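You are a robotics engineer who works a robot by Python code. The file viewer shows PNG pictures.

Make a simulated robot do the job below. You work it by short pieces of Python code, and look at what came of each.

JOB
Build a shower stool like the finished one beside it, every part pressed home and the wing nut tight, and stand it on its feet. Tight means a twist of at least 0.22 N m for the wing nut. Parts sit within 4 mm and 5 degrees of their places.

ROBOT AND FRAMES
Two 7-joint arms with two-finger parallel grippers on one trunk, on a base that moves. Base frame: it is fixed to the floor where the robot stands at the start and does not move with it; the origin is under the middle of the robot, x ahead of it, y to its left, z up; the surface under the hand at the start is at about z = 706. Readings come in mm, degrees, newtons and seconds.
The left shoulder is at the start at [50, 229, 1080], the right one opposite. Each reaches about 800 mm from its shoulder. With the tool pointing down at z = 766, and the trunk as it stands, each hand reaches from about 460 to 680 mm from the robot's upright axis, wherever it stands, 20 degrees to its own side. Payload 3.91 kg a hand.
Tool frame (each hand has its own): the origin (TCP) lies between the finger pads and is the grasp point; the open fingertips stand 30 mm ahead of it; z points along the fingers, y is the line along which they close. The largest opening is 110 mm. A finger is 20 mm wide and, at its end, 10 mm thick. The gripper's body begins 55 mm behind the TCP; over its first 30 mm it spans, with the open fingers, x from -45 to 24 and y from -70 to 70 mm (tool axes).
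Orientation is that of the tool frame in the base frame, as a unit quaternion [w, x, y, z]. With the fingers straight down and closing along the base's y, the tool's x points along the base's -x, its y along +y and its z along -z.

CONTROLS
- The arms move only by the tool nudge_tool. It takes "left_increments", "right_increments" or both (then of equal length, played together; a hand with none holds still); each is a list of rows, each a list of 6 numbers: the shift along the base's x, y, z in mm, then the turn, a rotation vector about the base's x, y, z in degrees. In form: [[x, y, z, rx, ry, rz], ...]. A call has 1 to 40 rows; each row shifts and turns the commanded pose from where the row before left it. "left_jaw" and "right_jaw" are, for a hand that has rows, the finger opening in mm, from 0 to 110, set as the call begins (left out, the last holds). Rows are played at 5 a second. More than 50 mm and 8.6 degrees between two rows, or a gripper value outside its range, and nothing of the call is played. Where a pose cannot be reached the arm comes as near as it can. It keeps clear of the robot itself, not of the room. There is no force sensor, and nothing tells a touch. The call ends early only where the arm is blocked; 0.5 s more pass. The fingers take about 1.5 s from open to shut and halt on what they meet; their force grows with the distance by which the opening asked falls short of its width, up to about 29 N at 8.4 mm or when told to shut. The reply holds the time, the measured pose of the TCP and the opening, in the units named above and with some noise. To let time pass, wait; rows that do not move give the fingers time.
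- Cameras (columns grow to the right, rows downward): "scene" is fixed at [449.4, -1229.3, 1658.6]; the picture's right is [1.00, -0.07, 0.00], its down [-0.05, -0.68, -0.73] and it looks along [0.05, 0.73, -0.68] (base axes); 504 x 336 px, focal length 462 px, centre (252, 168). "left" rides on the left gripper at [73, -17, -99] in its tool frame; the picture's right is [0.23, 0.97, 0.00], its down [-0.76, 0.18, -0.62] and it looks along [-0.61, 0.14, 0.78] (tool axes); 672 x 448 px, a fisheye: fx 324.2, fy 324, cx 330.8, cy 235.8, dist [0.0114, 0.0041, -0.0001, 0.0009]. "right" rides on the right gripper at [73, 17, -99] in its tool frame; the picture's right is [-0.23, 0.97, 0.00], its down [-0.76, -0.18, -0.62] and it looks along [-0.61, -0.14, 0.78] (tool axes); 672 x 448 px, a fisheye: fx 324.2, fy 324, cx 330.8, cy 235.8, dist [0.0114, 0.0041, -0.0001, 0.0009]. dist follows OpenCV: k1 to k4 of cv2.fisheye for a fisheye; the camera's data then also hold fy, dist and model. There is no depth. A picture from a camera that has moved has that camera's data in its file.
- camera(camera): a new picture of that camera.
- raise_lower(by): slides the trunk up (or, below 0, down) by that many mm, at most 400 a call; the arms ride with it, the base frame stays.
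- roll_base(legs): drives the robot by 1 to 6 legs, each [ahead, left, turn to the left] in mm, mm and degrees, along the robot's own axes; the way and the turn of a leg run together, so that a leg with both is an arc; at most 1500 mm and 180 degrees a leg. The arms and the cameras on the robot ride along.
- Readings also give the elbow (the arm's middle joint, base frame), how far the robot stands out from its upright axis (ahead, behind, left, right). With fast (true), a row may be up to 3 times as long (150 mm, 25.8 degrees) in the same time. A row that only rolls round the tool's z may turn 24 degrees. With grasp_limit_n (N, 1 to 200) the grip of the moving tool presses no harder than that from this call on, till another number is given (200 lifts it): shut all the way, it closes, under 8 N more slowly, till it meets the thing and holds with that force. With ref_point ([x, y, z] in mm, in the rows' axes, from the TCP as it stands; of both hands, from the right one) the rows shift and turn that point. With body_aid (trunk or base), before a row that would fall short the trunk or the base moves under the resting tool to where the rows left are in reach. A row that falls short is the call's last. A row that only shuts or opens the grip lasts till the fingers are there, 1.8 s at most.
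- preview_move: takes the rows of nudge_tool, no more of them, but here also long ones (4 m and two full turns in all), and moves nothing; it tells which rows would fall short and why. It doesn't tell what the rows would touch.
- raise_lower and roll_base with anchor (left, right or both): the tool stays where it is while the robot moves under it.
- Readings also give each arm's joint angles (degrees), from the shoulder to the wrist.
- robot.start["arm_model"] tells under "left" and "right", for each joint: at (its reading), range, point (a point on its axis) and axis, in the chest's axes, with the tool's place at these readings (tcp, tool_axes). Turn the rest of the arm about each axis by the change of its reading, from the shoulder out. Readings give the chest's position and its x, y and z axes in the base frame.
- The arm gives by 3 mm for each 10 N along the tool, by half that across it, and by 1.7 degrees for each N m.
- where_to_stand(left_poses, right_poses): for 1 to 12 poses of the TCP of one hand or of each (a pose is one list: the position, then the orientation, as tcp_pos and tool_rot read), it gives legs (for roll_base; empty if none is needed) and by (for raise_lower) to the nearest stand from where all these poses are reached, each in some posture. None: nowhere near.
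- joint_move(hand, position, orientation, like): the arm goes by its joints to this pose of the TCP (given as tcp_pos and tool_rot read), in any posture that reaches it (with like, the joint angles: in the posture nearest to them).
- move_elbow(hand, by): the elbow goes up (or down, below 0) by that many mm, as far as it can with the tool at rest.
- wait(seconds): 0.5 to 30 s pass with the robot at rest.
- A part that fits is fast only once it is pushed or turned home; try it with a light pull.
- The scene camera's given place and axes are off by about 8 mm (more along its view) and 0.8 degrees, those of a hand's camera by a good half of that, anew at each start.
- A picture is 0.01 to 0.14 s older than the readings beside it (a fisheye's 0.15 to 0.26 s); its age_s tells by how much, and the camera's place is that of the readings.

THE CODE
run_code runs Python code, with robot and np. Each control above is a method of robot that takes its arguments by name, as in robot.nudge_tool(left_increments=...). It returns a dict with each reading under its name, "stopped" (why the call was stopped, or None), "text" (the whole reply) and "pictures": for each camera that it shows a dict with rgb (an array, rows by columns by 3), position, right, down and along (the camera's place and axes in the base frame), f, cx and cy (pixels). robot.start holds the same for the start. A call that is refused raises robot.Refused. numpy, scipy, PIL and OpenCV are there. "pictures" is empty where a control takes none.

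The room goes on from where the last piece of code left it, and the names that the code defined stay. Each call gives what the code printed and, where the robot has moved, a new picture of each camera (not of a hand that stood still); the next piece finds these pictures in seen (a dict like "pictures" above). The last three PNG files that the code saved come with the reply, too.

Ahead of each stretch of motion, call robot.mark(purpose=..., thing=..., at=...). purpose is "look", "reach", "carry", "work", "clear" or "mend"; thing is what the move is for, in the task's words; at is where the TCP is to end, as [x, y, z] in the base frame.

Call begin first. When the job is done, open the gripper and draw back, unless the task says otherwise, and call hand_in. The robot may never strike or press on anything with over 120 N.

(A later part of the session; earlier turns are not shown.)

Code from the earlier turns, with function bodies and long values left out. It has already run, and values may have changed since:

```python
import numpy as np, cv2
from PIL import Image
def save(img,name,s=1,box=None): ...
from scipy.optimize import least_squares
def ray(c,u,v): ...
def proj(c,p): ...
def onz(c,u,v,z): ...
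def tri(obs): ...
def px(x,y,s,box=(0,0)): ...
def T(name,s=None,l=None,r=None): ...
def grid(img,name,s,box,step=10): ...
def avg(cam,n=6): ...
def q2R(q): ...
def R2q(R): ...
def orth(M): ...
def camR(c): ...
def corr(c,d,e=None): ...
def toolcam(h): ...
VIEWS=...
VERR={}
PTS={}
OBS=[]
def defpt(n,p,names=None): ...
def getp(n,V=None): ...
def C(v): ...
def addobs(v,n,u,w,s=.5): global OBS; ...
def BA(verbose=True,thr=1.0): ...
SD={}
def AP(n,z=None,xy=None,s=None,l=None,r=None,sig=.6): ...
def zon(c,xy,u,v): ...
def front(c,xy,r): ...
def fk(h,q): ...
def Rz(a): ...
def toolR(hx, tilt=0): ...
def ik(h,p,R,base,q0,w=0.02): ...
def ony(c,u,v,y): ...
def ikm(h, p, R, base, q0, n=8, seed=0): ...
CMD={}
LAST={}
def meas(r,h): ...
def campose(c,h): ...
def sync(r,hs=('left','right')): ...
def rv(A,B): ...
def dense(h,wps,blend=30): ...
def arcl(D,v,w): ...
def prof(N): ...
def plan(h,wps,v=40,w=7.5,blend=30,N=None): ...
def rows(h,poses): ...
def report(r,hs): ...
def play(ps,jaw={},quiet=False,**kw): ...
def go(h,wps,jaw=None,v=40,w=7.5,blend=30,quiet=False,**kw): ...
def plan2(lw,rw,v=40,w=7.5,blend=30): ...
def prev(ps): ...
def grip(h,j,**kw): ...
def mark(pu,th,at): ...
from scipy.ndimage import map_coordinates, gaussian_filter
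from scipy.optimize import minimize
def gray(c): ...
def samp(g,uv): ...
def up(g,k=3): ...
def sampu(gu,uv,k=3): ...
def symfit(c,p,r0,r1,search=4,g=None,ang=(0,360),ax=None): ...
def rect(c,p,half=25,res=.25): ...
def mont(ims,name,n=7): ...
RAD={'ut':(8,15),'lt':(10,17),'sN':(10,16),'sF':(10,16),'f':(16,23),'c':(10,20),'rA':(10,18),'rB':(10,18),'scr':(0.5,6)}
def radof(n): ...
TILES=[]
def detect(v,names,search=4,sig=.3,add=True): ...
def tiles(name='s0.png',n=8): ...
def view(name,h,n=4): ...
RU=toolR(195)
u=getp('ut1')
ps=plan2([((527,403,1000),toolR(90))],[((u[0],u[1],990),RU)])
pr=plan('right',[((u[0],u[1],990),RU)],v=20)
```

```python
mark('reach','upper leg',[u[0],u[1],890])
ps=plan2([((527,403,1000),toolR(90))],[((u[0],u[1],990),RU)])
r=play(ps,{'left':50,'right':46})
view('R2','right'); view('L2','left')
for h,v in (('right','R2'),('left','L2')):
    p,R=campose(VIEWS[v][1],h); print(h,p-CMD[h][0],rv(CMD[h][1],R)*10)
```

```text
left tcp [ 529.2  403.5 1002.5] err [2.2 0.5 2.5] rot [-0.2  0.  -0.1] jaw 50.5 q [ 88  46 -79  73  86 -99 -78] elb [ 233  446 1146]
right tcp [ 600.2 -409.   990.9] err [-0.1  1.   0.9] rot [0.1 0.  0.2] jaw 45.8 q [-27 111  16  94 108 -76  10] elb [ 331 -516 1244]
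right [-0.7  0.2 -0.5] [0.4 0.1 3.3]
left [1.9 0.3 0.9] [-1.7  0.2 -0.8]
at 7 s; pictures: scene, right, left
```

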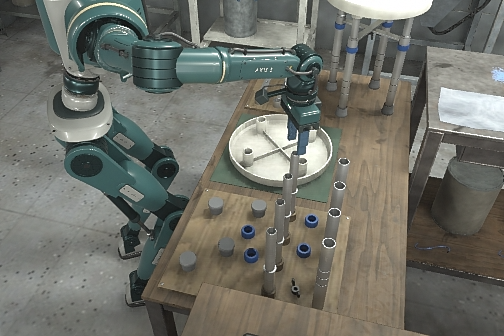

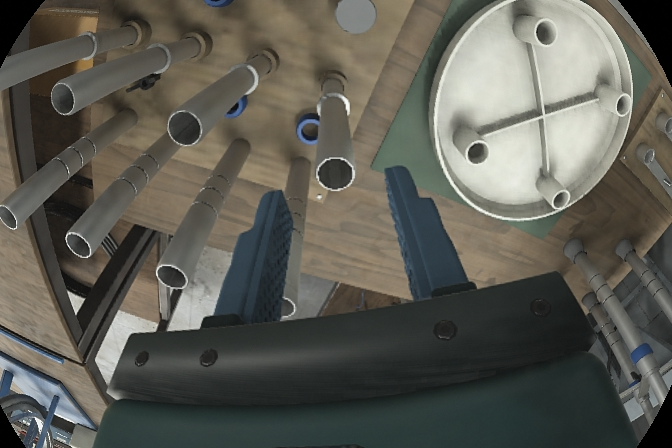

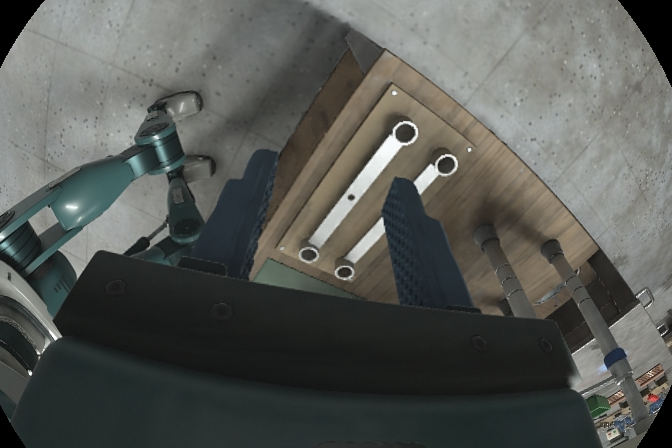

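```python
detect('R2',['ut1','ut2','ut3','lt2','lt3','lt4','sNR','sNL','sFR','sFL','f2','scr3'],search=4)
detect('L2',['rA1','rA2','rB1','rB2','scr5','scr7'],search=6)
tiles(n=6)
for o in list(OBS):
    if o[1][:2] in('ub','lb'): OBS.remove(o)
BA()
for n in PTS:
    if n[:2] in('ut','lt','sN','sF','rA','rB'): print(n,getp(n))
print({k:round(float(v),1) for k,v in SD.items() if k[0]=='z'})
print(VERR)
save(VIEWS['R2'][1]['rgb'],'s1.png',10,(100,50,200,120))
save(VIEWS['R2'][1]['rgb'],'s2.png',8,(280,55,400,205))
```

```text
scene ['0.37', '4.84', '-0.69', '0.44', '-0.34', '-0.23'] ['2.22', '1.87', '2.66', '0.08', '0.09', '0.12']
left ['-0.39', '0.87', '4.29', '-0.46', '-0.09', '-0.12'] ['0.27', '0.52', '1.14', '0.10', '0.07', '0.07']
right ['-2.73', '-3.00', '-1.15', '0.09', '0.08', '-0.08'] ['0.27', '0.53', '1.15', '0.11', '0.08', '0.07']
  res S0 mat1 [-1.  -0.3]
  res S0 mat2 [ 1.3 -0.3]
  res L0 rA2 [-1.   1.6]
sNL [550.6 -31.3 757.7]
sFR [ 654.2 -238.6  757.7]
sNR [ 498.7 -186.6  757.7]
sFL [706.  -83.2 757.7]
rB1 [617.9 113.4 730.8]
rA1 [554.4 137.6 730.8]
rA2 [629.2 358.5 730.8]
rB2 [697.1 332.3 730.8]
ut1 [ 600.4 -410.   937.9]
ut2 [ 574.4 -487.9  937.9]
ut3 [ 548.5 -565.6  937.9]
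ut4 [ 522.5 -643.6  937.9]
lt1 [ 709.9 -447.   937.6]
lt2 [ 683.9 -524.7  937.6]
lt3 [ 657.9 -602.6  937.6]
lt4 [ 631.9 -680.6  937.6]
{'zbead': 1.7, 'zboard': 2.7, 'zcol': 1.3, 'zfoot': 1.3, 'zlt': 1.2, 'zmat': 1.6, 'zring': 1.3, 'zscr': 1.3, 'zsock': 1.3, 'ztab': 1.9, 'zut': 1.2}
{'L0': array([-0. , -0.5, -0.6,  0. , -0. ,  0. ]), 'R0': array([ 0.6, -0.9,  0.2,  0. ,  0. ,  0. ]), 'R1': array([-0.3,  0.1, -0. , -0. ,  0. , -0.1]), 'L1': array([-0.2,  0.2, -0. , -0. , -0. ,  0. ]), 'R2': array([ 0.1,  0.6,  0. , -0. , -0. ,  0. ]), 'L2': array([ 0.2,  0.1,  0.1, -0. ,  0. , -0.1])}
at 7 s; pictures: s0.png, s1.png, s2.png
```

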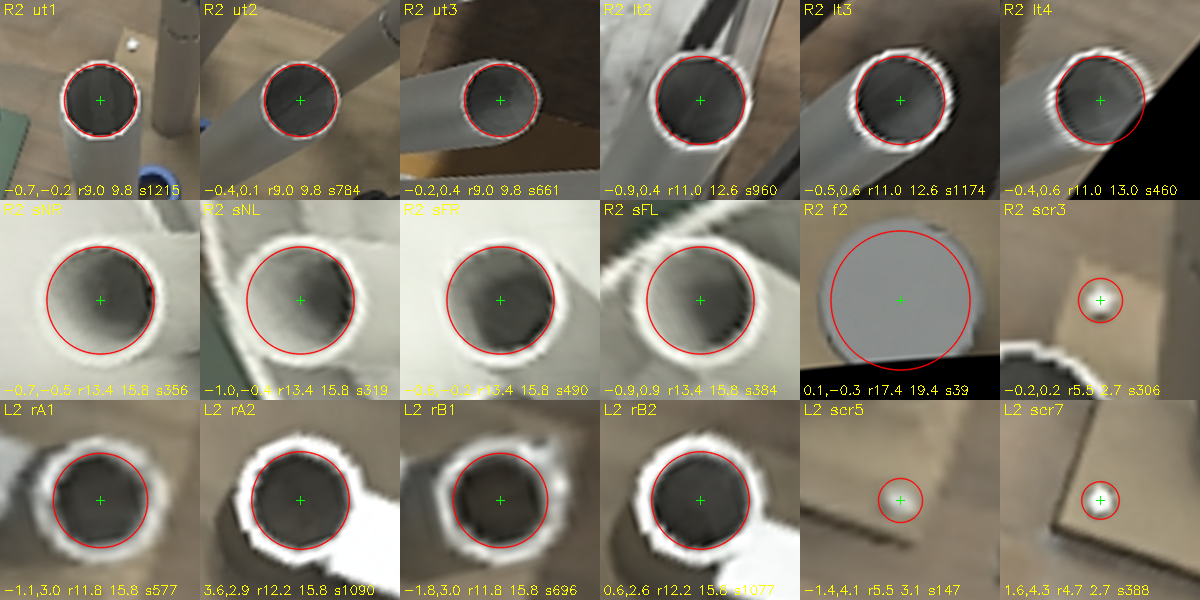

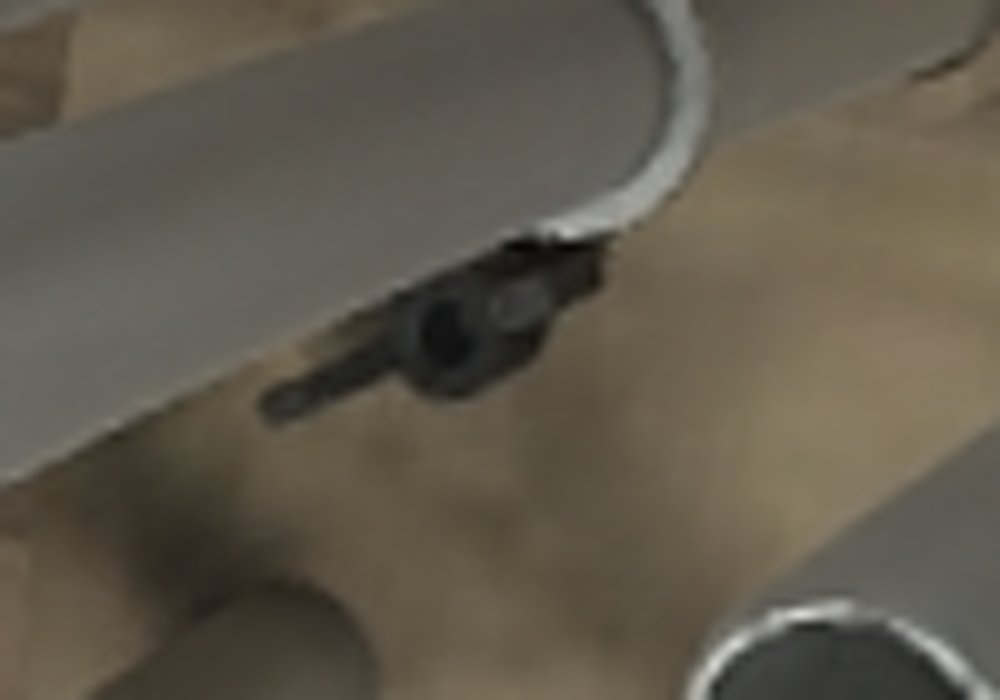

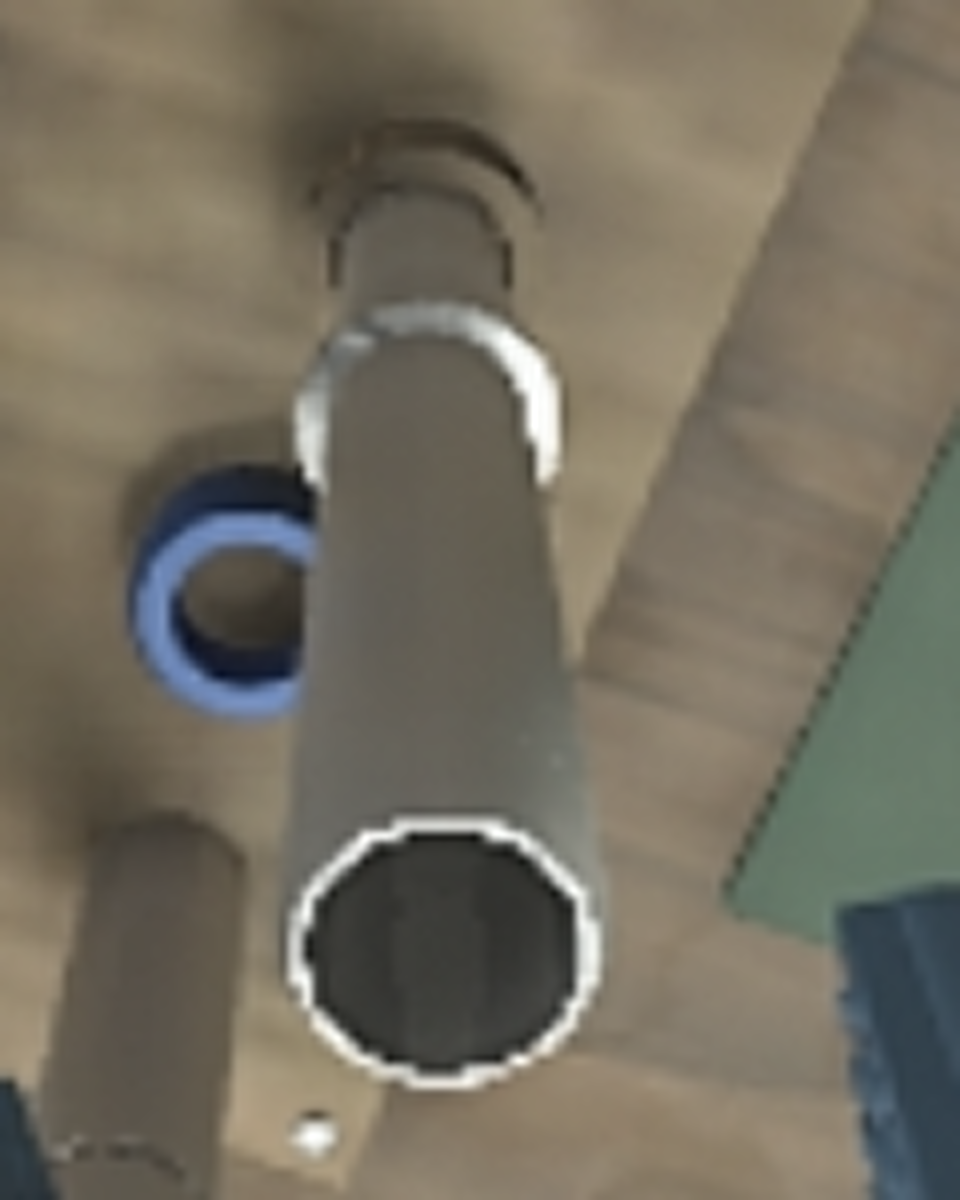

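```python
def est(h,v=None):
    p2,R2=meas(LAST,h)
    c=VIEWS[v][1] if v else robot.camera(camera=h)['pictures'][h]
    p,R=campose(c,h); return (p+p2)/2,R
p,R=est('right','R2'); off=p-CMD['right'][0]; print(off)
u=getp('ut1')
r=go('right',[(u[0]-off[0],u[1]-off[1],890)],v=30)
r=grip('right',0)
c=view('R3','right')
```

```text
[-0.4  0.6  0.2]
right tcp [ 602.1 -411.   890.4] err [ 1.4 -0.4  0.4] rot [ 0.  -0.   0.2] jaw 45.8 q [-44 112  17  93 106 -60  10] elb [ 355 -513 1223]
right tcp [ 601.9 -410.7  890. ] err [ 1.2 -0.1  0. ] rot [0.1 0.1 0.3] jaw 21.1 q [-44 112  17  93 106 -60  10] elb [ 355 -513 1223]
at 9 s; pictures: scene, right
```

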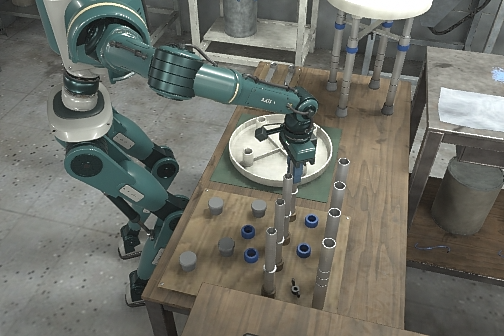

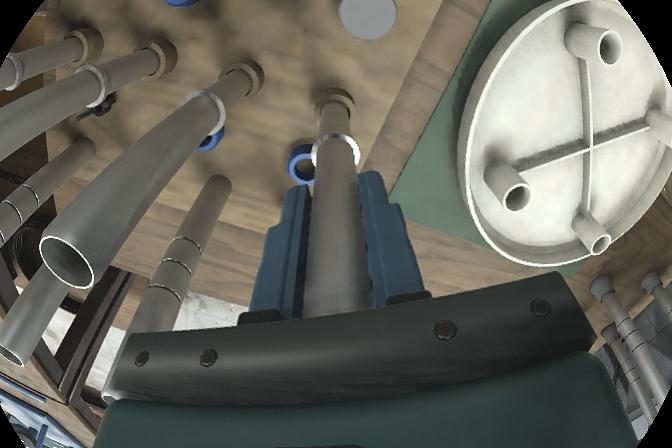

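```python
detect('R3',['ut2','sNR','sFR','sFL','f2'],search=3); TILES.clear(); BA(False)
s=getp('sFL'); p0=CMD['right'][0]
pl=plan('right',[(p0[0],p0[1],975),(s[0],s[1],975),(s[0],s[1],952)],blend=[35,20]); prev({'right':pl}); print(len(pl),s)
```

```text
right hand would fall short: row 10, 11, 12, 13 (row 10: joint 1, 2 at its end (1 is at the shoulder); short by 7.0 mm and 0.0 degrees; another posture of the arm reaches the last pose; with body_aid the robot looks for a place from which the rows are in reach)
13 [705.8 -83.1 758.2]
at 9 s; pictures: scene
```

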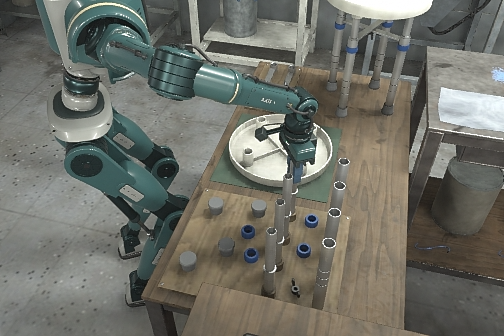

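```python
def base():
    b=LAST['robot x, y, heading']; return (b[0],b[1],b[2],LAST['chest position'][2])
def wfk(h,q,b=None):
    b=b or base(); p,R,pts=fk(h,q); Rb=Rz(b[2]); t=np.array([b[0],b[1],b[3]]); return Rb@p+t,Rb@R,pts@Rb.T+t
qn=np.array(LAST['right_joint angles'])
print(wfk('right',qn)[0])
for z1,z2 in ((1060,1060),(1160,1100)):
    qa,e,_=ik('right',(600.5,-410.5,z1),RU,base(),qn)
    qb,e2,m,el=ikm('right',(706,-83,z2),RU,base(),np.array([75,22,-75,55,75,-92,35.]),2)
    print(qa,e,qb,e2,m,el)
    for t in np.linspace(0,1,9):
        p,R,pts=wfk('right',qa+(qb-qa)*t); print('  ',p,'end',p+R[:,2]*184,'elb',pts[3])
s=getp('sFR')
pl=plan('right',[(p0[0],p0[1],975),(s[0],s[1],975),(s[0],s[1],885)],blend=[35,20]); prev({'right':pl})
```

```text
[ 601.  -414.9  889.8]
[-20.2 113.6  17.9  92.1 112.  -85.6   9.2] 0.004458303247504277 [100.8  23.5 -91.   55.4  96.3 -98.3  32.3] 0.0 17 [ 490.4 -287.6 1204.5]
   [ 600.5 -410.5 1060. ] end [ 600.5 -410.5  876. ] elb [ 319.5 -516.4 1265.6]
   [ 587.8 -467.8 1030.7] end [ 589.9 -442.   848.5] elb [ 289.4 -546.2 1216.1]
   [ 583.9 -477.7  979.9] end [ 583.2 -423.2  804.2] elb [ 284.8 -555.2 1156.3]
   [ 596.7 -441.4  930.6] end [ 587.  -362.3  764.7] elb [ 306.6 -542.9 1101.6]
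   [ 622.  -371.   902.1] end [ 598.1 -278.4  744.9] elb [ 349.3 -511.1 1065.8]
   [ 650.3 -284.8  903.2] end [ 611.8 -194.4  747.7] elb [ 401.9 -464.1 1058.4]
   [ 674.4 -200.8  932.7] end [ 629.8 -128.9  769.3] elb [ 451.1 -407.4 1082.5]
   [ 692.6 -131.7  985.5] end [659.6 -91.7 809. ] elb [ 483.8 -346.9 1134.4]
   [ 706.  -83. 1060.] end [706. -83. 876.] elb [ 490.4 -287.6 1204.5]
[-16.6 120.7  23.3  82.8 118.8 -97.1   5.4] 0.00527246500801333 [ 105.2   21.5  -92.1   51.3   98.9 -101.5   30.5] 0.1 13 [ 486.3 -278.4 1226.9]
   [ 600.5 -410.5 1160. ] end [ 600.5 -410.5  976. ] elb [ 316.5 -497.6 1303.1]
   [ 582.3 -489.  1122.7] end [ 586.8 -458.1  941.3] elb [ 283.5 -538.4 1250. ]
   [ 576.4 -513.7 1056.6] end [ 579.4 -450.3  883.9] elb [ 277.8 -555.6 1184. ]
   [ 592.1 -483.2  990.3] end [ 585.7 -392.8  830.2] elb [ 301.3 -547.9 1122.8]
   [ 623.5 -410.1  948.5] end [ 600.3 -305.3  799. ] elb [ 347.5 -517.2 1082.3]
   [ 657.2 -315.1  942.5] end [ 616.  -213.8  794.6] elb [ 403.8 -468.3 1073.4]
   [ 683.  -220.   970.1] end [ 633.5 -140.2  811.9] elb [ 454.6 -407.7 1099.2]
   [ 698.7 -140.3 1023.9] end [661.4 -96.5 849.1] elb [ 485.4 -342.4 1154.3]
   [ 706.  -83. 1100.] end [706. -83. 916.] elb [ 486.3 -278.4 1226.9]
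every row is in reach
at 9 s; pictures: scene
```

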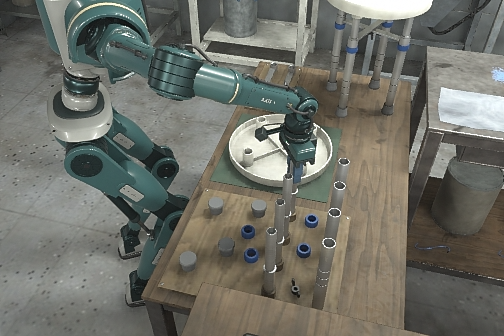

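```python
s=getp('sFR')
mark('carry','upper leg',[s[0],s[1],903])
r=go('right',[(p0[0],p0[1],972),(s[0]+.5,s[1],972),(s[0]+.5,s[1],950)],blend=[30,15],v=35)
c=view('R4','right')
def circ(p,r,ax=None,a0=0,a1=360,n=72):
    ax=np.eye(3) if ax is None else ax; th=np.radians(np.linspace(a0,a1,n))
    return np.asarray(p)+r*(np.cos(th)[:,None]*ax[:,0]+np.sin(th)[:,None]*ax[:,1])
def zoom(c,p,half=35,s=12,curves=(),cols=((255,0,0),(0,255,0),(0,160,255),(255,255,0),(255,0,255))):
    u,v=proj(c,p); x0,y0=int(u)-half,int(v)-half
    pad=cv2.copyMakeBorder(c['rgb'],200,200,200,200,cv2.BORDER_CONSTANT)
    im=cv2.resize(pad[y0+200:y0+200+2*half,x0+200:x0+200+2*half],None,fx=s,fy=s,interpolation=cv2.INTER_CUBIC)
    for i,cv in enumerate(curves):
        for a in (proj(c,cv)-[x0,y0]+.5)*s-.5: cv2.circle(im,(int(a[0]*16),int(a[1]*16)),16,cols[i%len(cols)],-1,cv2.LINE_AA,4)
    return im
p,R=est('right','R4'); e=p+R[:,2]*184; print(p,e,s)
mont([zoom(c,s,30,13),zoom(c,s,30,13,[circ(s,13.4),circ(e,10),circ(p+R[:,2]*78,14.5)])],'s0.png',2)
```

```text
right tcp [ 656.1 -237.9  948.7] err [ 1.6  0.6 -1.3] rot [-0.   0.1  0.3] jaw 21.1 q [-56 138  32  87 121 -62  24] elb [ 435 -394 1270]
[ 655.  -237.8  948.6] [ 655.3 -237.6  764.6] [ 654.  -238.5  758.2]
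at 11 s; pictures: scene, right, s0.png
```

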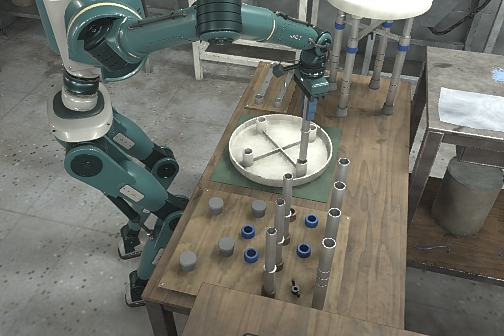

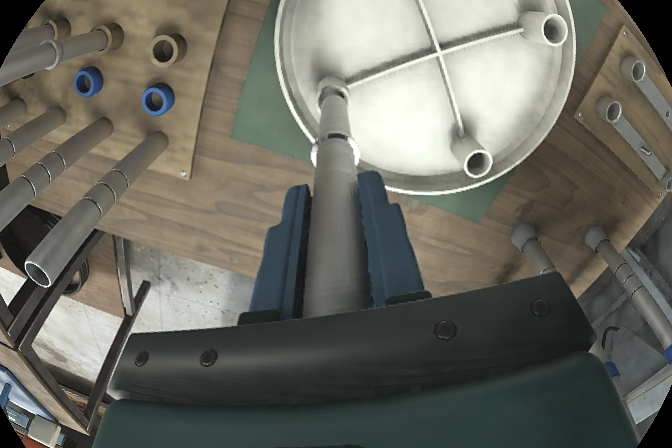

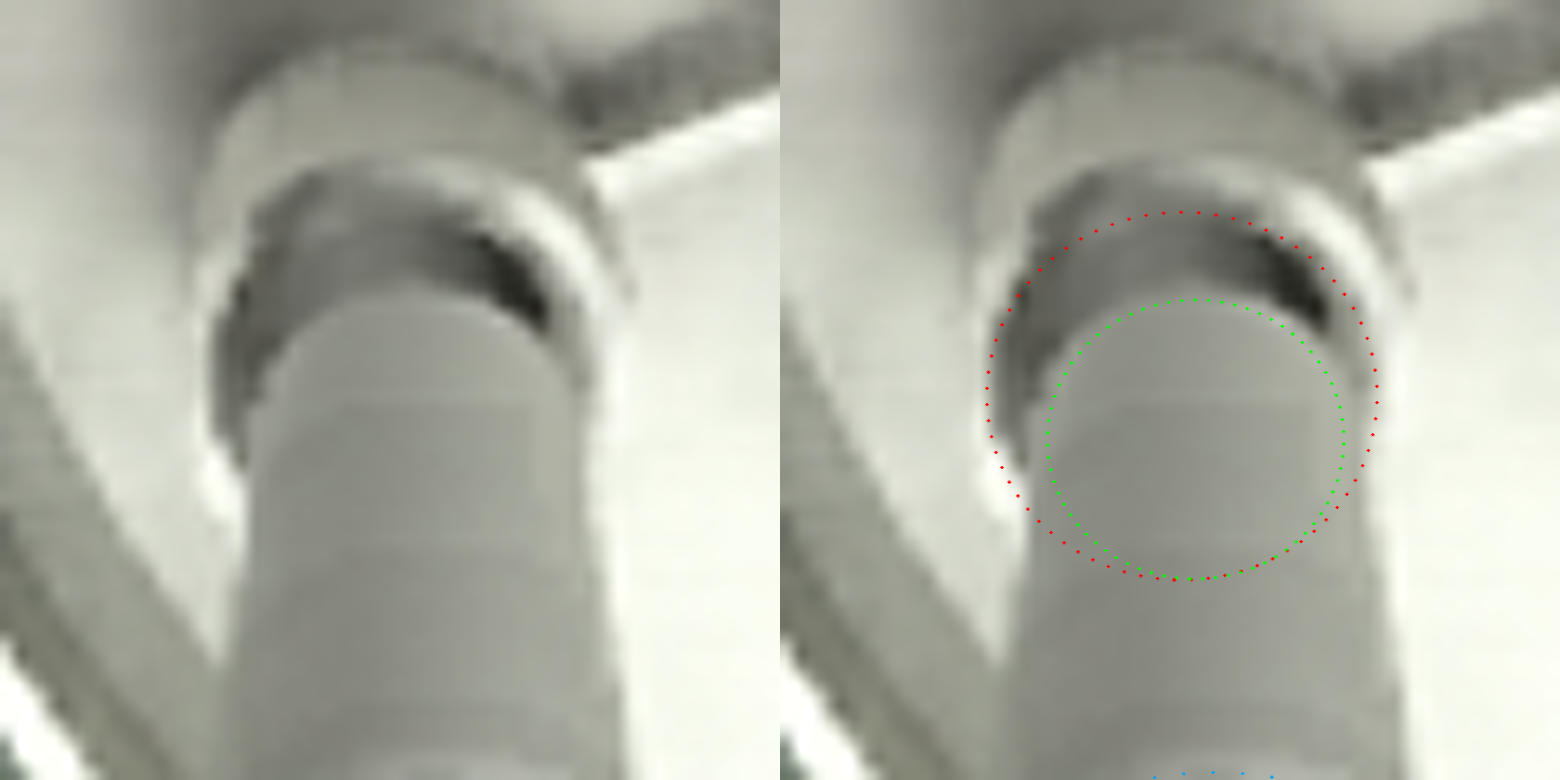

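```python
def rel(h,*ds,**kw):
    p=CMD[h][0].copy(); W=[]
    for d in ds: p=p+d; W.append(p.copy())
    return go(h,W,**kw)
mark('work','upper leg',[s[0],s[1],900])
r=rel('right',(-1.2,-.9,-3),(0,0,-42),v=9,blend=2)
```

```text
right tcp [ 654.4 -239.2  906. ] err [1.1 0.2 1. ] rot [ 0.1 -0.2  0.2] jaw 21.1 q [-61 139  32  86 119 -56  25] elb [ 443 -389 1254]
at 13 s; pictures: scene, right
```

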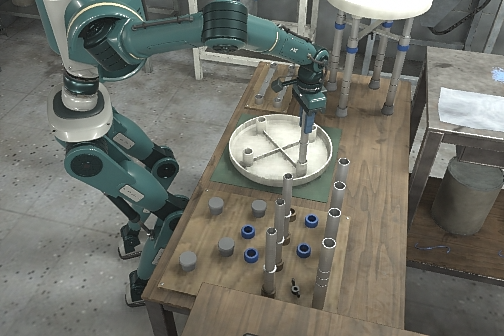

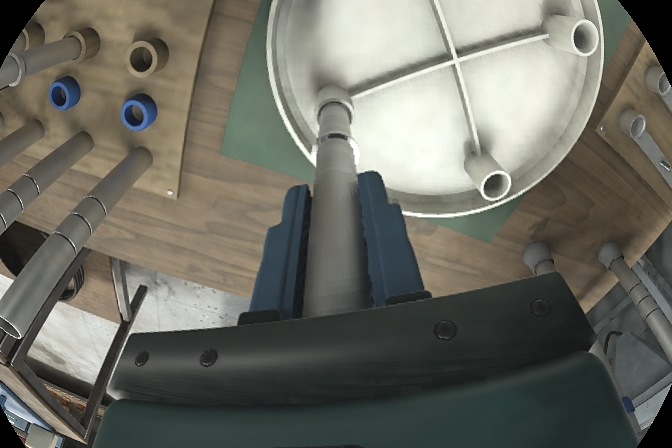

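```python
def beadz(c,p,R):
    # where the bead sits along the tool axis (slip check): bright ring's near edge
    return None
r=rel('right',(0,0,-12),v=5)
c5=view('R5','right',2); print(est('right','R5')[0])
mont([zoom(C('R4'),est('right','R4')[0]*0+campose(VIEWS['R4'][1],'right')[0]+[0,0,-100],45,8),zoom(c5,campose(VIEWS['R5'][1],'right')[0]+[0,0,-100],45,8)],'s0.png',2)
```

```text
right tcp [ 654.  -239.7  905. ] err [ 0.7 -0.3 12. ] rot [ 0.  -0.1  0.3] jaw 21.1 q [-62 139  32  86 119 -57  25] elb [ 447 -393 1250]
[ 653.9 -238.4  904.7]
at 14 s; pictures: scene, s0.png
```

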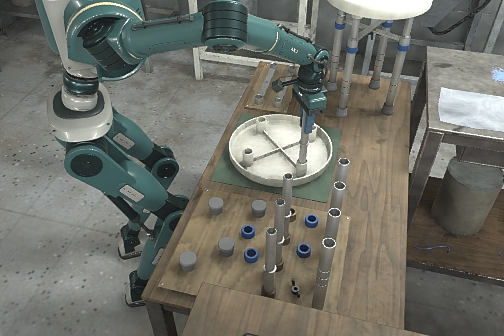

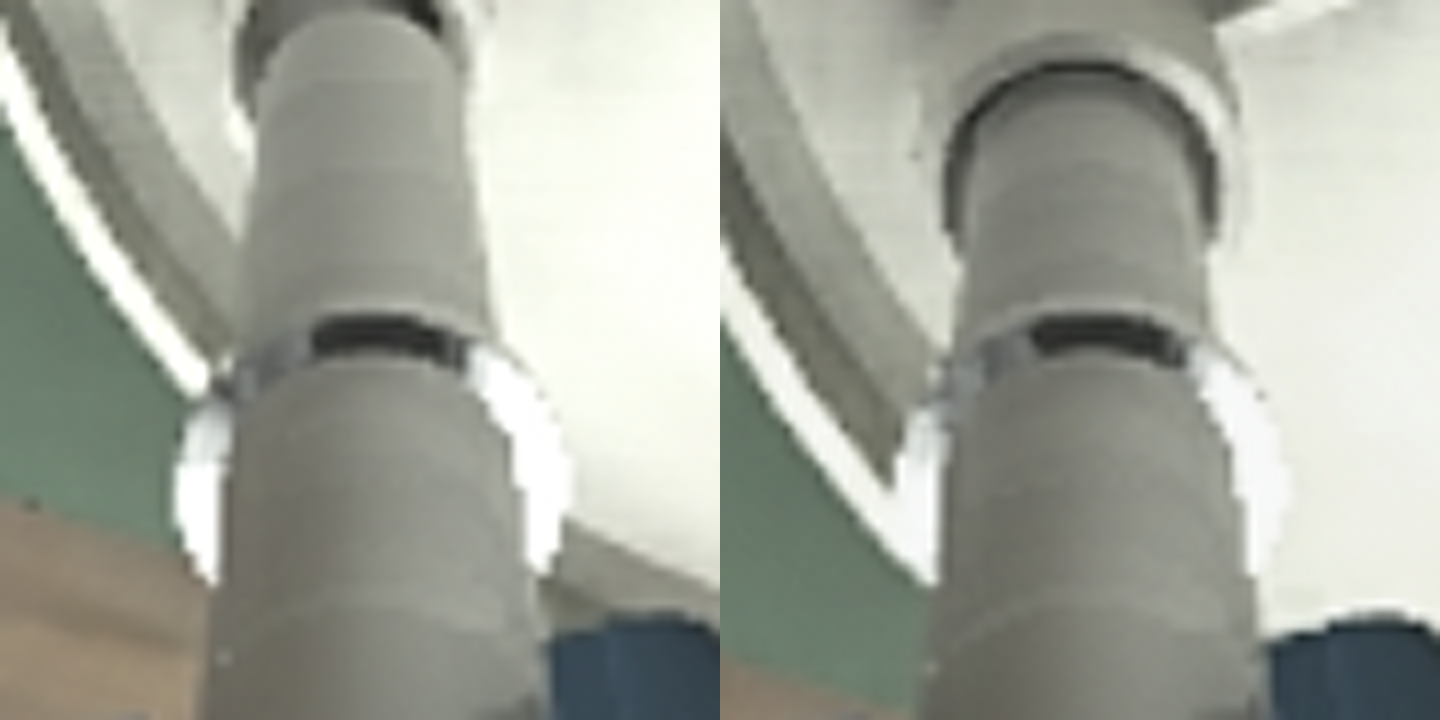

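```python
r=rel('right',(0,0,17),v=6)
c6=view('R6','right',3); print(est('right','R6')[0])
def shift(a,b,box):
    A=gray(a)[box[1]:box[3],box[0]:box[2]].astype(np.float32); B=gray(b)[box[1]:box[3],box[0]:box[2]].astype(np.float32)
    M=np.eye(2,3,dtype=np.float32)
    try: cc,M=cv2.findTransformECC(A,B,M,cv2.MOTION_TRANSLATION,(3,100,1e-5),None,3)
    except Exception as e: return None
    return round(float(M[0,2]),2),round(float(M[1,2]),2)
for n,b in (('socket',(312,80,360,105)),('FL',(460,145,520,205)),('NL',(545,10,605,60)),('collar',(115,90,165,135)),('bead',(305,128,365,165))): print(n,shift(c5,c6,b))
mont([zoom(c5,campose(VIEWS['R5'][1],'right')[0]+[0,0,-100],45,8),zoom(c6,campose(VIEWS['R6'][1],'right')[0]+[0,0,-100],45,8)],'s0.png',2)
```

```text
right tcp [ 652.2 -237.2  908. ] err [-1.1  2.2 -2. ] rot [-0.3 -0.3 -0.1] jaw 21.1 q [-60 139  31  87 118 -57  26] elb [ 447 -393 1258]
[ 652.2 -237.4  907.2]
socket (-0.09, 0.04)
FL (-0.12, 0.05)
NL (-0.27, 0.12)
collar (0.67, 1.31)
bead (0.01, 0.06)
at 15 s; pictures: scene, s0.png
```

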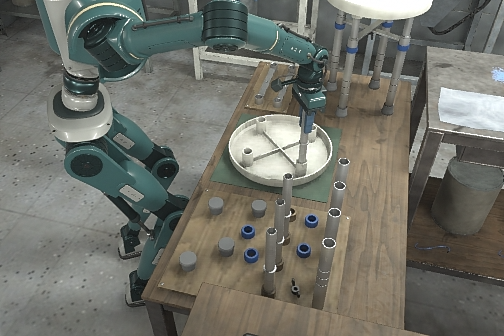

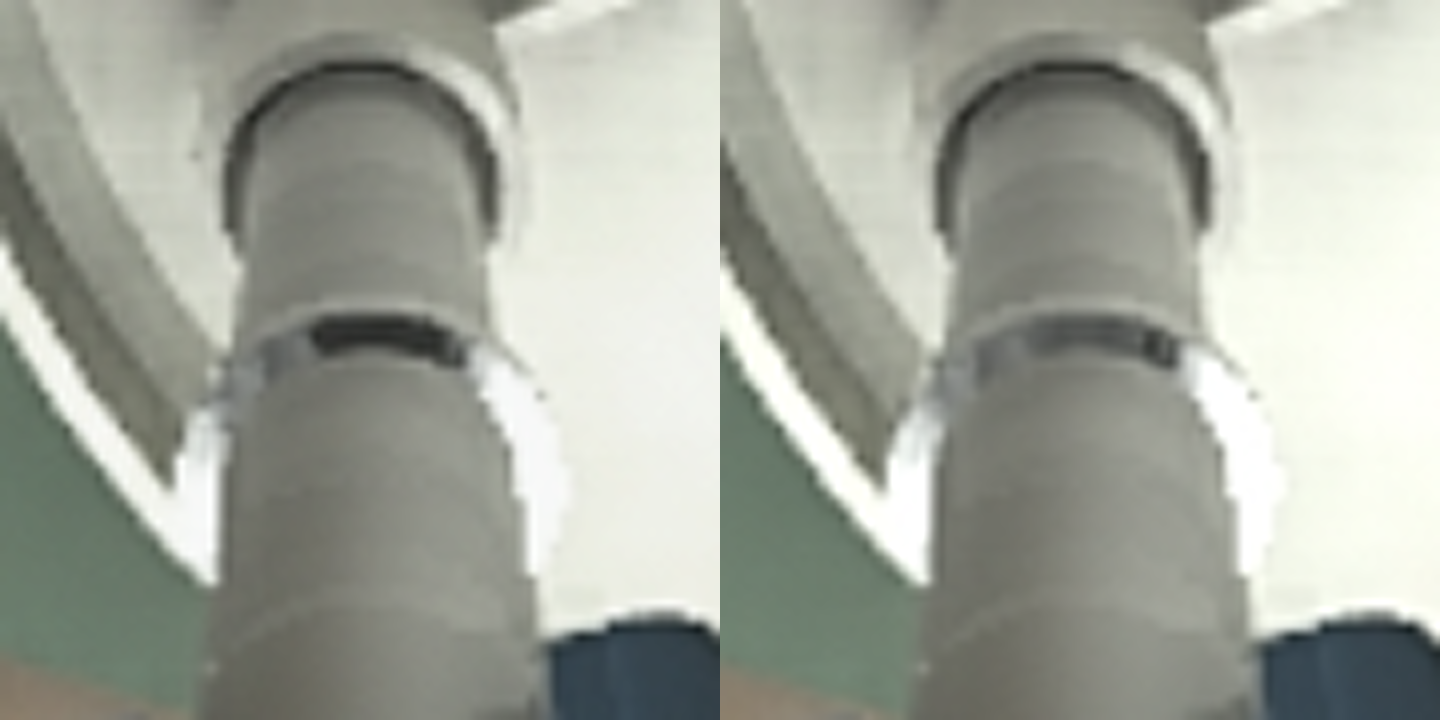

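```python
r=rel('right',(0,0,-6),v=6)
mark('clear','upper leg',[654,-239,1015])
p=CMD['right'][0]
pl=[CMD['right']]*2+plan('right',[(p[0],p[1],1015)],v=35)
r=play({'right':pl},{'right':46})
qn=np.array(LAST['right_joint angles'])
def simj(h,qa,qb,n=9):
    for t in np.linspace(0,1,n):
        p,R,pts=wfk(h,qa+(qb-qa)*t); print('  ',p,'tip',p+R[:,2]*30,'elb',pts[3])
for tgt,q0 in (((574,-488,1015),[25,67,-24,91,70,-93,5]),((574,-488,1015),[0,80,0,91,85,-93,5]),((548,-566,1015),[0,70,0,85,75,-95,-5]),((522,-644,1015),[-20,70,25,75,72,-95,-20])):
    qb,e,el=ik('right',tgt,RU,base(),np.array(q0,float)); print(tgt,qb,round(e,2)); simj('right',qn,qb,7)
```

```text
right tcp [ 653.8 -240.   904.5] err [ 0.5 -0.6  0.5] rot [-0.1 -0.   0.3] jaw 21.1 q [-61 139  32  86 119 -56  25] elb [ 448 -388 1252]
right tcp [ 654.2 -238.7 1016.9] err [0.9 0.7 1.9] rot [-0.1 -0.   0.3] jaw 46.0 q [-48 137  34  86 123 -70  23] elb [ 418 -405 1297]
(574, -488, 1015) [ 29.4  90.  -19.7  91.8  90.4 -99.7   2. ] 0.01
   [ 654.2 -242.6 1016.3] tip [ 654.2 -242.6  986.3] elb [ 418.4 -406.9 1295.7]
   [ 652.6 -337.1 1059.3] tip [ 654.6 -339.2 1029.4] elb [ 374.3 -452.1 1306.7]
   [ 631.9 -415.4 1080.7] tip [ 634.5 -418.5 1051. ] elb [ 332.1 -491.8 1298.1]
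   [ 604.8 -471.1 1079.6] tip [ 607.1 -474.1 1049.8] elb [ 298.2 -523.4 1272.7]
   [ 582.3 -501.  1061.6] tip [ 583.9 -503.1 1031.7] elb [ 277.7 -545.1 1235.6]
   [ 571.4 -505.5 1036.6] tip [ 572.1 -506.4 1006.6] elb [ 273.3 -555.8 1193.7]
   [ 574. -488. 1015.] tip [ 574. -488.  985.] elb [ 285.4 -555.1 1154.2]
(574, -488, 1015) [   5.1   89.7    5.    91.9   90.1 -100.     2. ] 0.0
   [ 654.2 -242.6 1016.3] tip [ 654.2 -242.6  986.3] elb [ 418.4 -406.9 1295.7]
   [ 652.7 -318.4 1047.3] tip [ 654.1 -319.8 1017.4] elb [ 384.4 -448.8 1297.9]
   [ 638.8 -383.7 1064.3] tip [ 640.7 -385.9 1034.4] elb [ 351.2 -485.5 1287.2]
   [ 618.7 -435.  1066.5] tip [ 620.5 -437.3 1036.7] elb [ 322.  -515.6 1264.7]
   [ 598.3 -470.  1056.2] tip [ 599.6 -471.8 1026.3] elb [ 300.  -537.8 1232.6]
   [ 582.4 -487.5 1037.3] tip [ 583.1 -488.5 1007.3] elb [ 287.5 -551.1 1194. ]
   [ 574. -488. 1015.] tip [ 574. -488.  985.] elb [ 285.6 -555.  1152.7]
(548, -566, 1015) [  -6.7   75.8   34.2   85.    71.9 -115.   -14.1] 0.01
   [ 654.2 -242.6 1016.3] tip [ 654.2 -242.6  986.3] elb [ 418.4 -406.9 1295.7]
   [ 658.1 -321.4 1053.5] tip [ 659.9 -322.6 1023.6] elb [ 385.1 -456.1 1287.2]
   [ 647.3 -395.8 1076.2] tip [ 650.2 -398.  1046.5] elb [ 351.3 -497.4 1265.2]
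   [ 626.2 -461.3 1082.6] tip [ 629.3 -464.  1052.9] elb [ 320.5 -528.9 1231.1]
   [ 599.5 -513.6 1072.7] tip [ 602.1 -516.2 1042.9] elb [ 295.9 -549.  1187.2]
   [ 572.  -549.3 1048.8] tip [ 573.6 -551.  1018.9] elb [ 279.7 -556.6 1136.8]
   [ 548. -566. 1015.] tip [ 548. -566.  985.] elb [ 273.3 -551.3 1083.8]
(522, -644, 1015) [ -17.    75.7   48.7   73.5   66.1 -114.6  -29.8] 0.01
   [ 654.2 -242.6 1016.3] tip [ 654.2 -242.6  986.3] elb [ 418.4 -406.9 1295.7]
   [ 668.6 -320.4 1057.2] tip [ 671.2 -321.4 1027.3] elb [ 388.8 -454.7 1283.6]
   [ 665.4 -402.1 1085.3] tip [ 669.7 -404.2 1055.7] elb [ 357.5 -495.1 1260.6]
   [ 645.6 -482.  1096.6] tip [ 650.4 -485.  1067.1] elb [ 326.8 -526.7 1227.6]
   [ 612.  -553.3 1088.2] tip [ 616.1 -556.5 1058.7] elb [ 299.1 -547.9 1186.3]
   [ 569.  -609.3 1060.1] tip [ 571.4 -611.6 1030.3] elb [ 276.3 -557.8 1138.7]
   [ 522. -644. 1015.] tip [ 522. -644.  985.] elb [ 259.7 -555.9 1087.5]
at 18 s; pictures: scene, right
```

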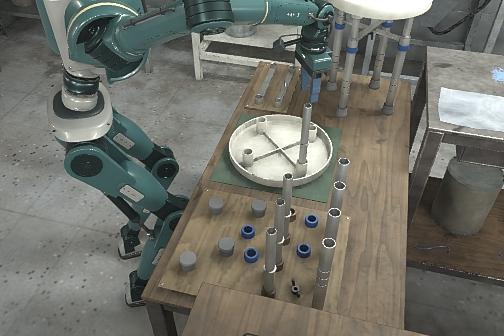

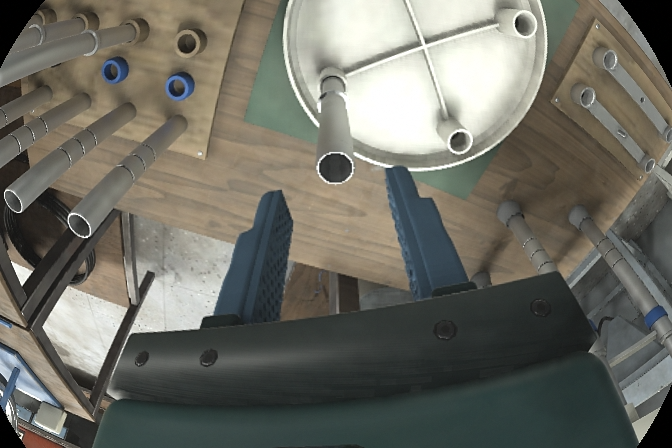

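```python
def loc(c,p,rad,search=4,name='',**kw):
    p0=np.array(p,float); p,sc,rr=symfit(c,p0,*rad,search,**kw)
    im=rect(c,p).copy(); cv2.circle(im,(100*16,100*16),int(rr[0]*4*16),(255,0,0),1,cv2.LINE_AA,4); cv2.drawMarker(im,(100,100),(0,255,0),0,8)
    cv2.putText(im,name,(3,14),0,.5,(255,255,0),1); TILES.append(im)
    print(name,np.round(p,1),'d',p-p0,rr,round(sc)); return p
c=view('R7','right')
SK={k:getp('s'+k) for k in ('FR','FL','NL','NR')}
for k in ('FL','NL'): loc(c,SK[k],(10,16),name=k)
loc(c,[*SK['FR'][:2],952.5],(7,13),name='legtop')
loc(c,getp('c3'),(10,20),name='c3');loc(c,getp('lt1'),(10,17),name='lt1')
tiles()
u=getp('ut2')
qb,e,el=ik('right',(u[0],u[1],1000),RU,base(),np.array([45,78,-38,91,82,-103,3.])); print(qb,e,el); simj('right',qn,qb,7)
```

```text
FL [707.8 -81.5 758.2] d [2.  1.6 0. ] (np.float64(13.4), np.float64(15.8)) 538
NL [550.3 -28.1 758.2] d [-0.1  3.2  0. ] (np.float64(13.8), np.float64(15.8)) 383
legtop [ 657.3 -238.4  952.5] d [3.3 0.1 0. ] (np.float64(9.2), np.float64(10.4)) 1355
c3 [ 656.  -434.3  725.7] d [ 1.3 -1.1  0. ] (np.float64(11.8), np.float64(16.2)) 265
lt1 [ 713.5 -450.5  937.9] d [ 3.8 -3.8  0. ] (np.float64(11.4), np.float64(13.4)) 1341
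[ 45.   90.6 -38.4  92.3  90.7 -96.6   2. ] 0.005197669656511259 [ 283.5 -555.7 1155.1]
   [ 654.2 -242.6 1016.3] tip [ 654.2 -242.6  986.3] elb [ 418.4 -406.9 1295.7]
   [ 652.2 -350.6 1064.7] tip [ 654.6 -353.2 1035. ] elb [ 367.5 -454.3 1311.9]
   [ 626.1 -438.  1085.9] tip [ 629.1 -441.7 1056.2] elb [ 319.2 -495.9 1303.7]
   [ 593.9 -496.1 1078.4] tip [ 596.4 -499.3 1048.6] elb [ 282.1 -528.5 1275.3]
   [ 570.8 -521.2 1051.8] tip [ 572.4 -523.2 1021.9] elb [ 262.7 -549.9 1234.5]
   [ 564.3 -515.9 1020.9] tip [ 564.9 -516.5  990.9] elb [ 263.7 -558.8 1191.1]
   [ 574.3 -487.5 1000. ] tip [ 574.3 -487.5  970. ] elb [ 283.5 -555.7 1155.1]
at 18 s; pictures: s0.png
```

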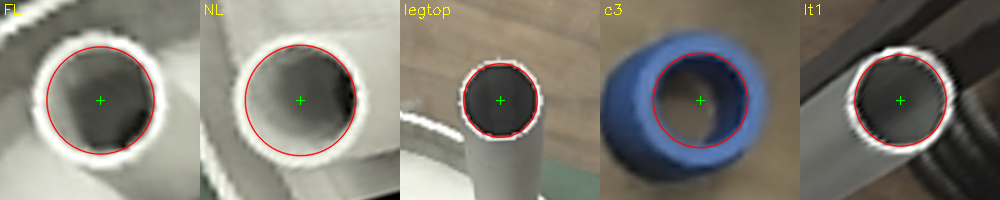

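```python
print(VIEWS['R7'][1]['position'],VIEWS['R7'][1]['age_s'])
for i in range(2):
    r=robot.wait(seconds=.5); LAST.update(r); c=view('R7b','right',2); print(r['right_tcp_pos'],campose(VIEWS['R7b'][1],'right')[0],VIEWS['R7b'][1]['age_s'],shift(C('R7'),c,(300,140,370,200)))
    for k in ('FL','NL'): loc(c,SK[k],(10,16),name=k)
    loc(c,[*SK['FR'][:2],952.5],(7,13),name='legtop')
    loc(c,getp('c3'),(10,20),name='c3');loc(c,getp('lt1'),(10,17),name='lt1')
TILES.clear()
```

```text
[ 579.4 -241.3 1114.9] 0.242
[654.2, -238.7, 1017.0] [ 654.3 -238.4 1016.6] 0.221 (-1.1, -1.44)
FL [707.9 -83.2 758.2] d [ 2.2 -0.1  0. ] (np.float64(13.4), np.float64(15.8)) 579
NL [552.1 -30.6 758.2] d [1.6 0.7 0. ] (np.float64(13.4), np.float64(15.8)) 420
legtop [ 656.2 -239.   952.5] d [ 2.2 -0.5  0. ] (np.float64(8.8), np.float64(10.0)) 1243
c3 [ 656.6 -432.3  725.7] d [1.9 0.9 0. ] (np.float64(11.4), np.float64(15.8)) 265
lt1 [ 711.2 -446.1  937.9] d [1.5 0.5 0. ] (np.float64(11.0), np.float64(13.0)) 1179
[654.3, -238.6, 1016.9] [ 654.4 -238.4 1016.5] 0.233 (-1.21, -1.74)
FL [707.9 -83.4 758.2] d [ 2.1 -0.3  0. ] (np.float64(13.4), np.float64(15.8)) 592
NL [552.  -30.8 758.2] d [1.6 0.6 0. ] (np.float64(13.8), np.float64(15.8)) 447
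legtop [ 656.  -239.1  952.5] d [ 2.  -0.5  0. ] (np.float64(8.8), np.float64(10.0)) 1307
c3 [ 656.5 -432.2  725.7] d [1.8 0.9 0. ] (np.float64(11.4), np.float64(15.8)) 291
lt1 [ 711.  -446.   937.9] d [1.4 0.6 0. ] (np.float64(11.0), np.float64(13.0)) 1229
at 19 s; pictures: scene
```

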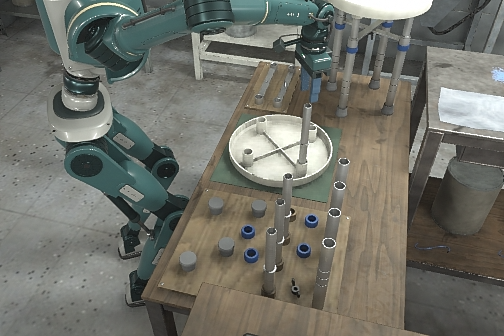

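```python
def settle(h,name=None,n=3):
    r=robot.wait(seconds=.5); LAST.update(r); global NV
    NV+=1; name=name or f'{h[0].upper()}{NV}'; c=view(name,h,n); c['name']=name
    p,R=campose(VIEWS[name][1],h); c['tp']=p; c['tR']=R
    return c
NV=10
def jmove(h,p,R,like):
    r=robot.joint_move(hand=h,position=[float(a) for a in p],orientation=R2q(R),like=[float(a) for a in like]); LAST.update(r)
    CMD[h]=(np.array(p,float),R); report(r,[h]); return r
mark('reach','upper leg',[u[0],u[1],890])
r=jmove('right',(u[0],u[1],1000),RU,qb)
c=settle('right'); print(c['tp'],rv(RU,c['tR']))
t=loc(c,getp('ut2'),(7,13),name='u2'); TILES.clear()
```

```text
right tcp [ 574.3 -487.5 1000. ] err [0. 0. 0.] rot [-0.2 -0.   0.2] jaw 46.0 q [ 36  91 -30  92  91 -97   1] elb [ 282 -554 1153]
[ 574.6 -487.8  999.7] [-0.1 -0.1  0.1]
u2 [ 574.6 -488.3  938.2] d [ 0.3 -0.8  0. ] (np.float64(8.8), np.float64(10.0)) 1309
at 23 s; pictures: scene, right
```

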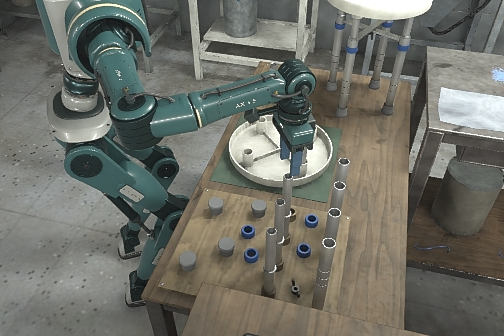

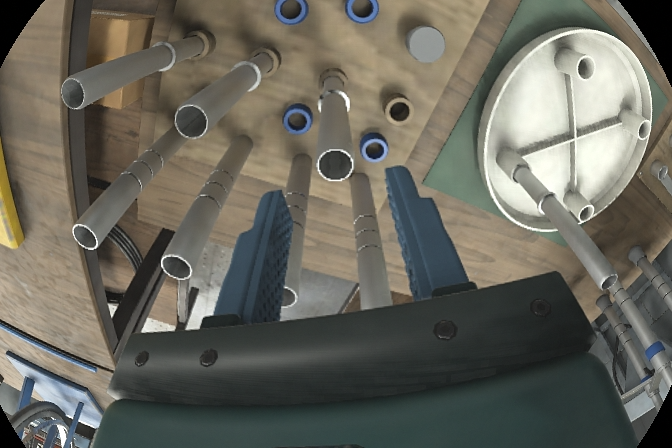

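```python
d=t-c['tp']; p=CMD['right'][0]
r=go('right',[(p[0]+d[0],p[1]+d[1],890)],v=32); r=grip('right',0)
s=SK['FL']; p0=CMD['right'][0]
pl=plan('right',[(p0[0],p0[1],975),(578,-190,975),(s[0],s[1],972),(s[0],s[1],951)],blend=[30,90,12],v=42); prev({'right':pl}); print(len(pl))
print(min(np.linalg.norm(a[0][:2]-SK['FR'][:2]) for a in pl))
```

```text
right tcp [ 573.7 -488.5  890. ] err [-0.5 -0.5  0. ] rot [-0.2 -0.   0.2] jaw 46.0 q [ 27  90 -39  91  89 -78   1] elb [ 286 -552 1145]
right tcp [ 574.7 -488.3  889.4] err [ 0.5 -0.3 -0.6] rot [-0.2 -0.   0.2] jaw 21.1 q [ 27  89 -39  91  89 -78   1] elb [ 288 -552 1141]
every row is in reach
15
71.22409145805048
at 25 s; pictures: scene, right
```

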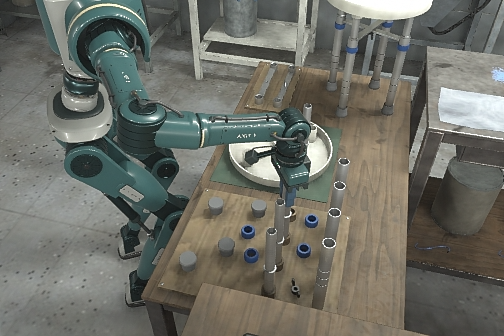

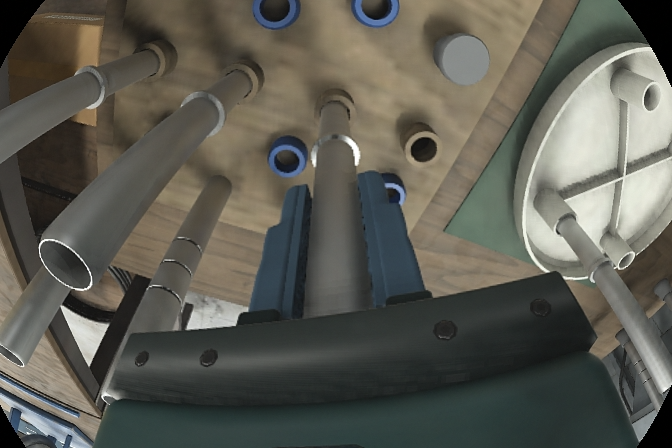

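```python
mark('carry','upper leg',[s[0],s[1],905])
r=play({'right':pl})
def legcheck(s,L=184,rs=13.4,re=11):
    c=settle('right'); e=c['tp']+c['tR'][:,2]*L
    print('end',e,'target',s,'rot',rv(CMD['right'][1],c['tR']))
    return c,e
c,e=legcheck(s)
def edgefit(c,p,r,a0,a1,pol=0,w=2.0,g=None,fixr=True,it=3,ax=None):
    # fit a horizontal circle's centre to the strongest edge near it; angles are base headings
    gu=up(gray(c) if g is None else g); p=np.array(p,float); th=np.radians(np.linspace(a0,a1,60)); ax=np.eye(3) if ax is None else ax
    n=np.cos(th)[:,None]*ax[:,0]+np.sin(th)[:,None]*ax[:,1]; n2=np.stack([np.cos(th),np.sin(th)],1)
    for k in range(it):
        ds=np.arange(-w,w+.01,.1); I=sampu(gu,proj(c,p+n[None]*(r+ds)[:,None,None])); G=np.gradient(gaussian_filter(I,(2,1)),axis=0)
        G=np.abs(G) if pol==0 else G*pol; j=G.argmax(0); wt=np.sqrt(np.clip(G.max(0),0,None)); wt=np.minimum(wt,np.median(wt)*1.3); wt/=wt.mean()+1e-9; m=ds[j]
        A=n2 if fixr else np.hstack([n2,np.ones((len(th),1))])
        s_=least_squares(lambda x:(A@x-m)*wt,np.zeros(A.shape[1]),loss='cauchy',f_scale=.3); p=p+s_.x[0]*ax[:,0]+s_.x[1]*ax[:,1]
        if not fixr: r+=s_.x[2]
    return p,r,np.median(np.abs(s_.fun))
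sv=edgefit(c,s,13.4,195-115,195+115,1); ev=edgefit(c,e-[0,0,-2],11,195-80,195+80,0,1.5); print(sv,ev)
mont([zoom(c,s,30,13),zoom(c,s,30,13,[circ(sv[0],13.4),circ(ev[0],11)])],'s0.png',2)
```

```text
right tcp [706.3 -83.2 951.5] err [ 0.5 -0.1  0.5] rot [-0.1 -0.1  0.2] jaw 21.1 q [ 79  24 -68  59  72 -99  32] elb [ 491 -285 1098]
end [707.2 -84.4 767.2] target [705.8 -83.1 758.2] rot [-0.1 -0.1  0. ]
(array([706.7, -84.6, 758.2]), 13.4, np.float64(0.10162098473392026)) (array([708.3, -84.5, 769.2]), 11, np.float64(0.11371678341340631))
at 29 s; pictures: scene, right, s0.png
```

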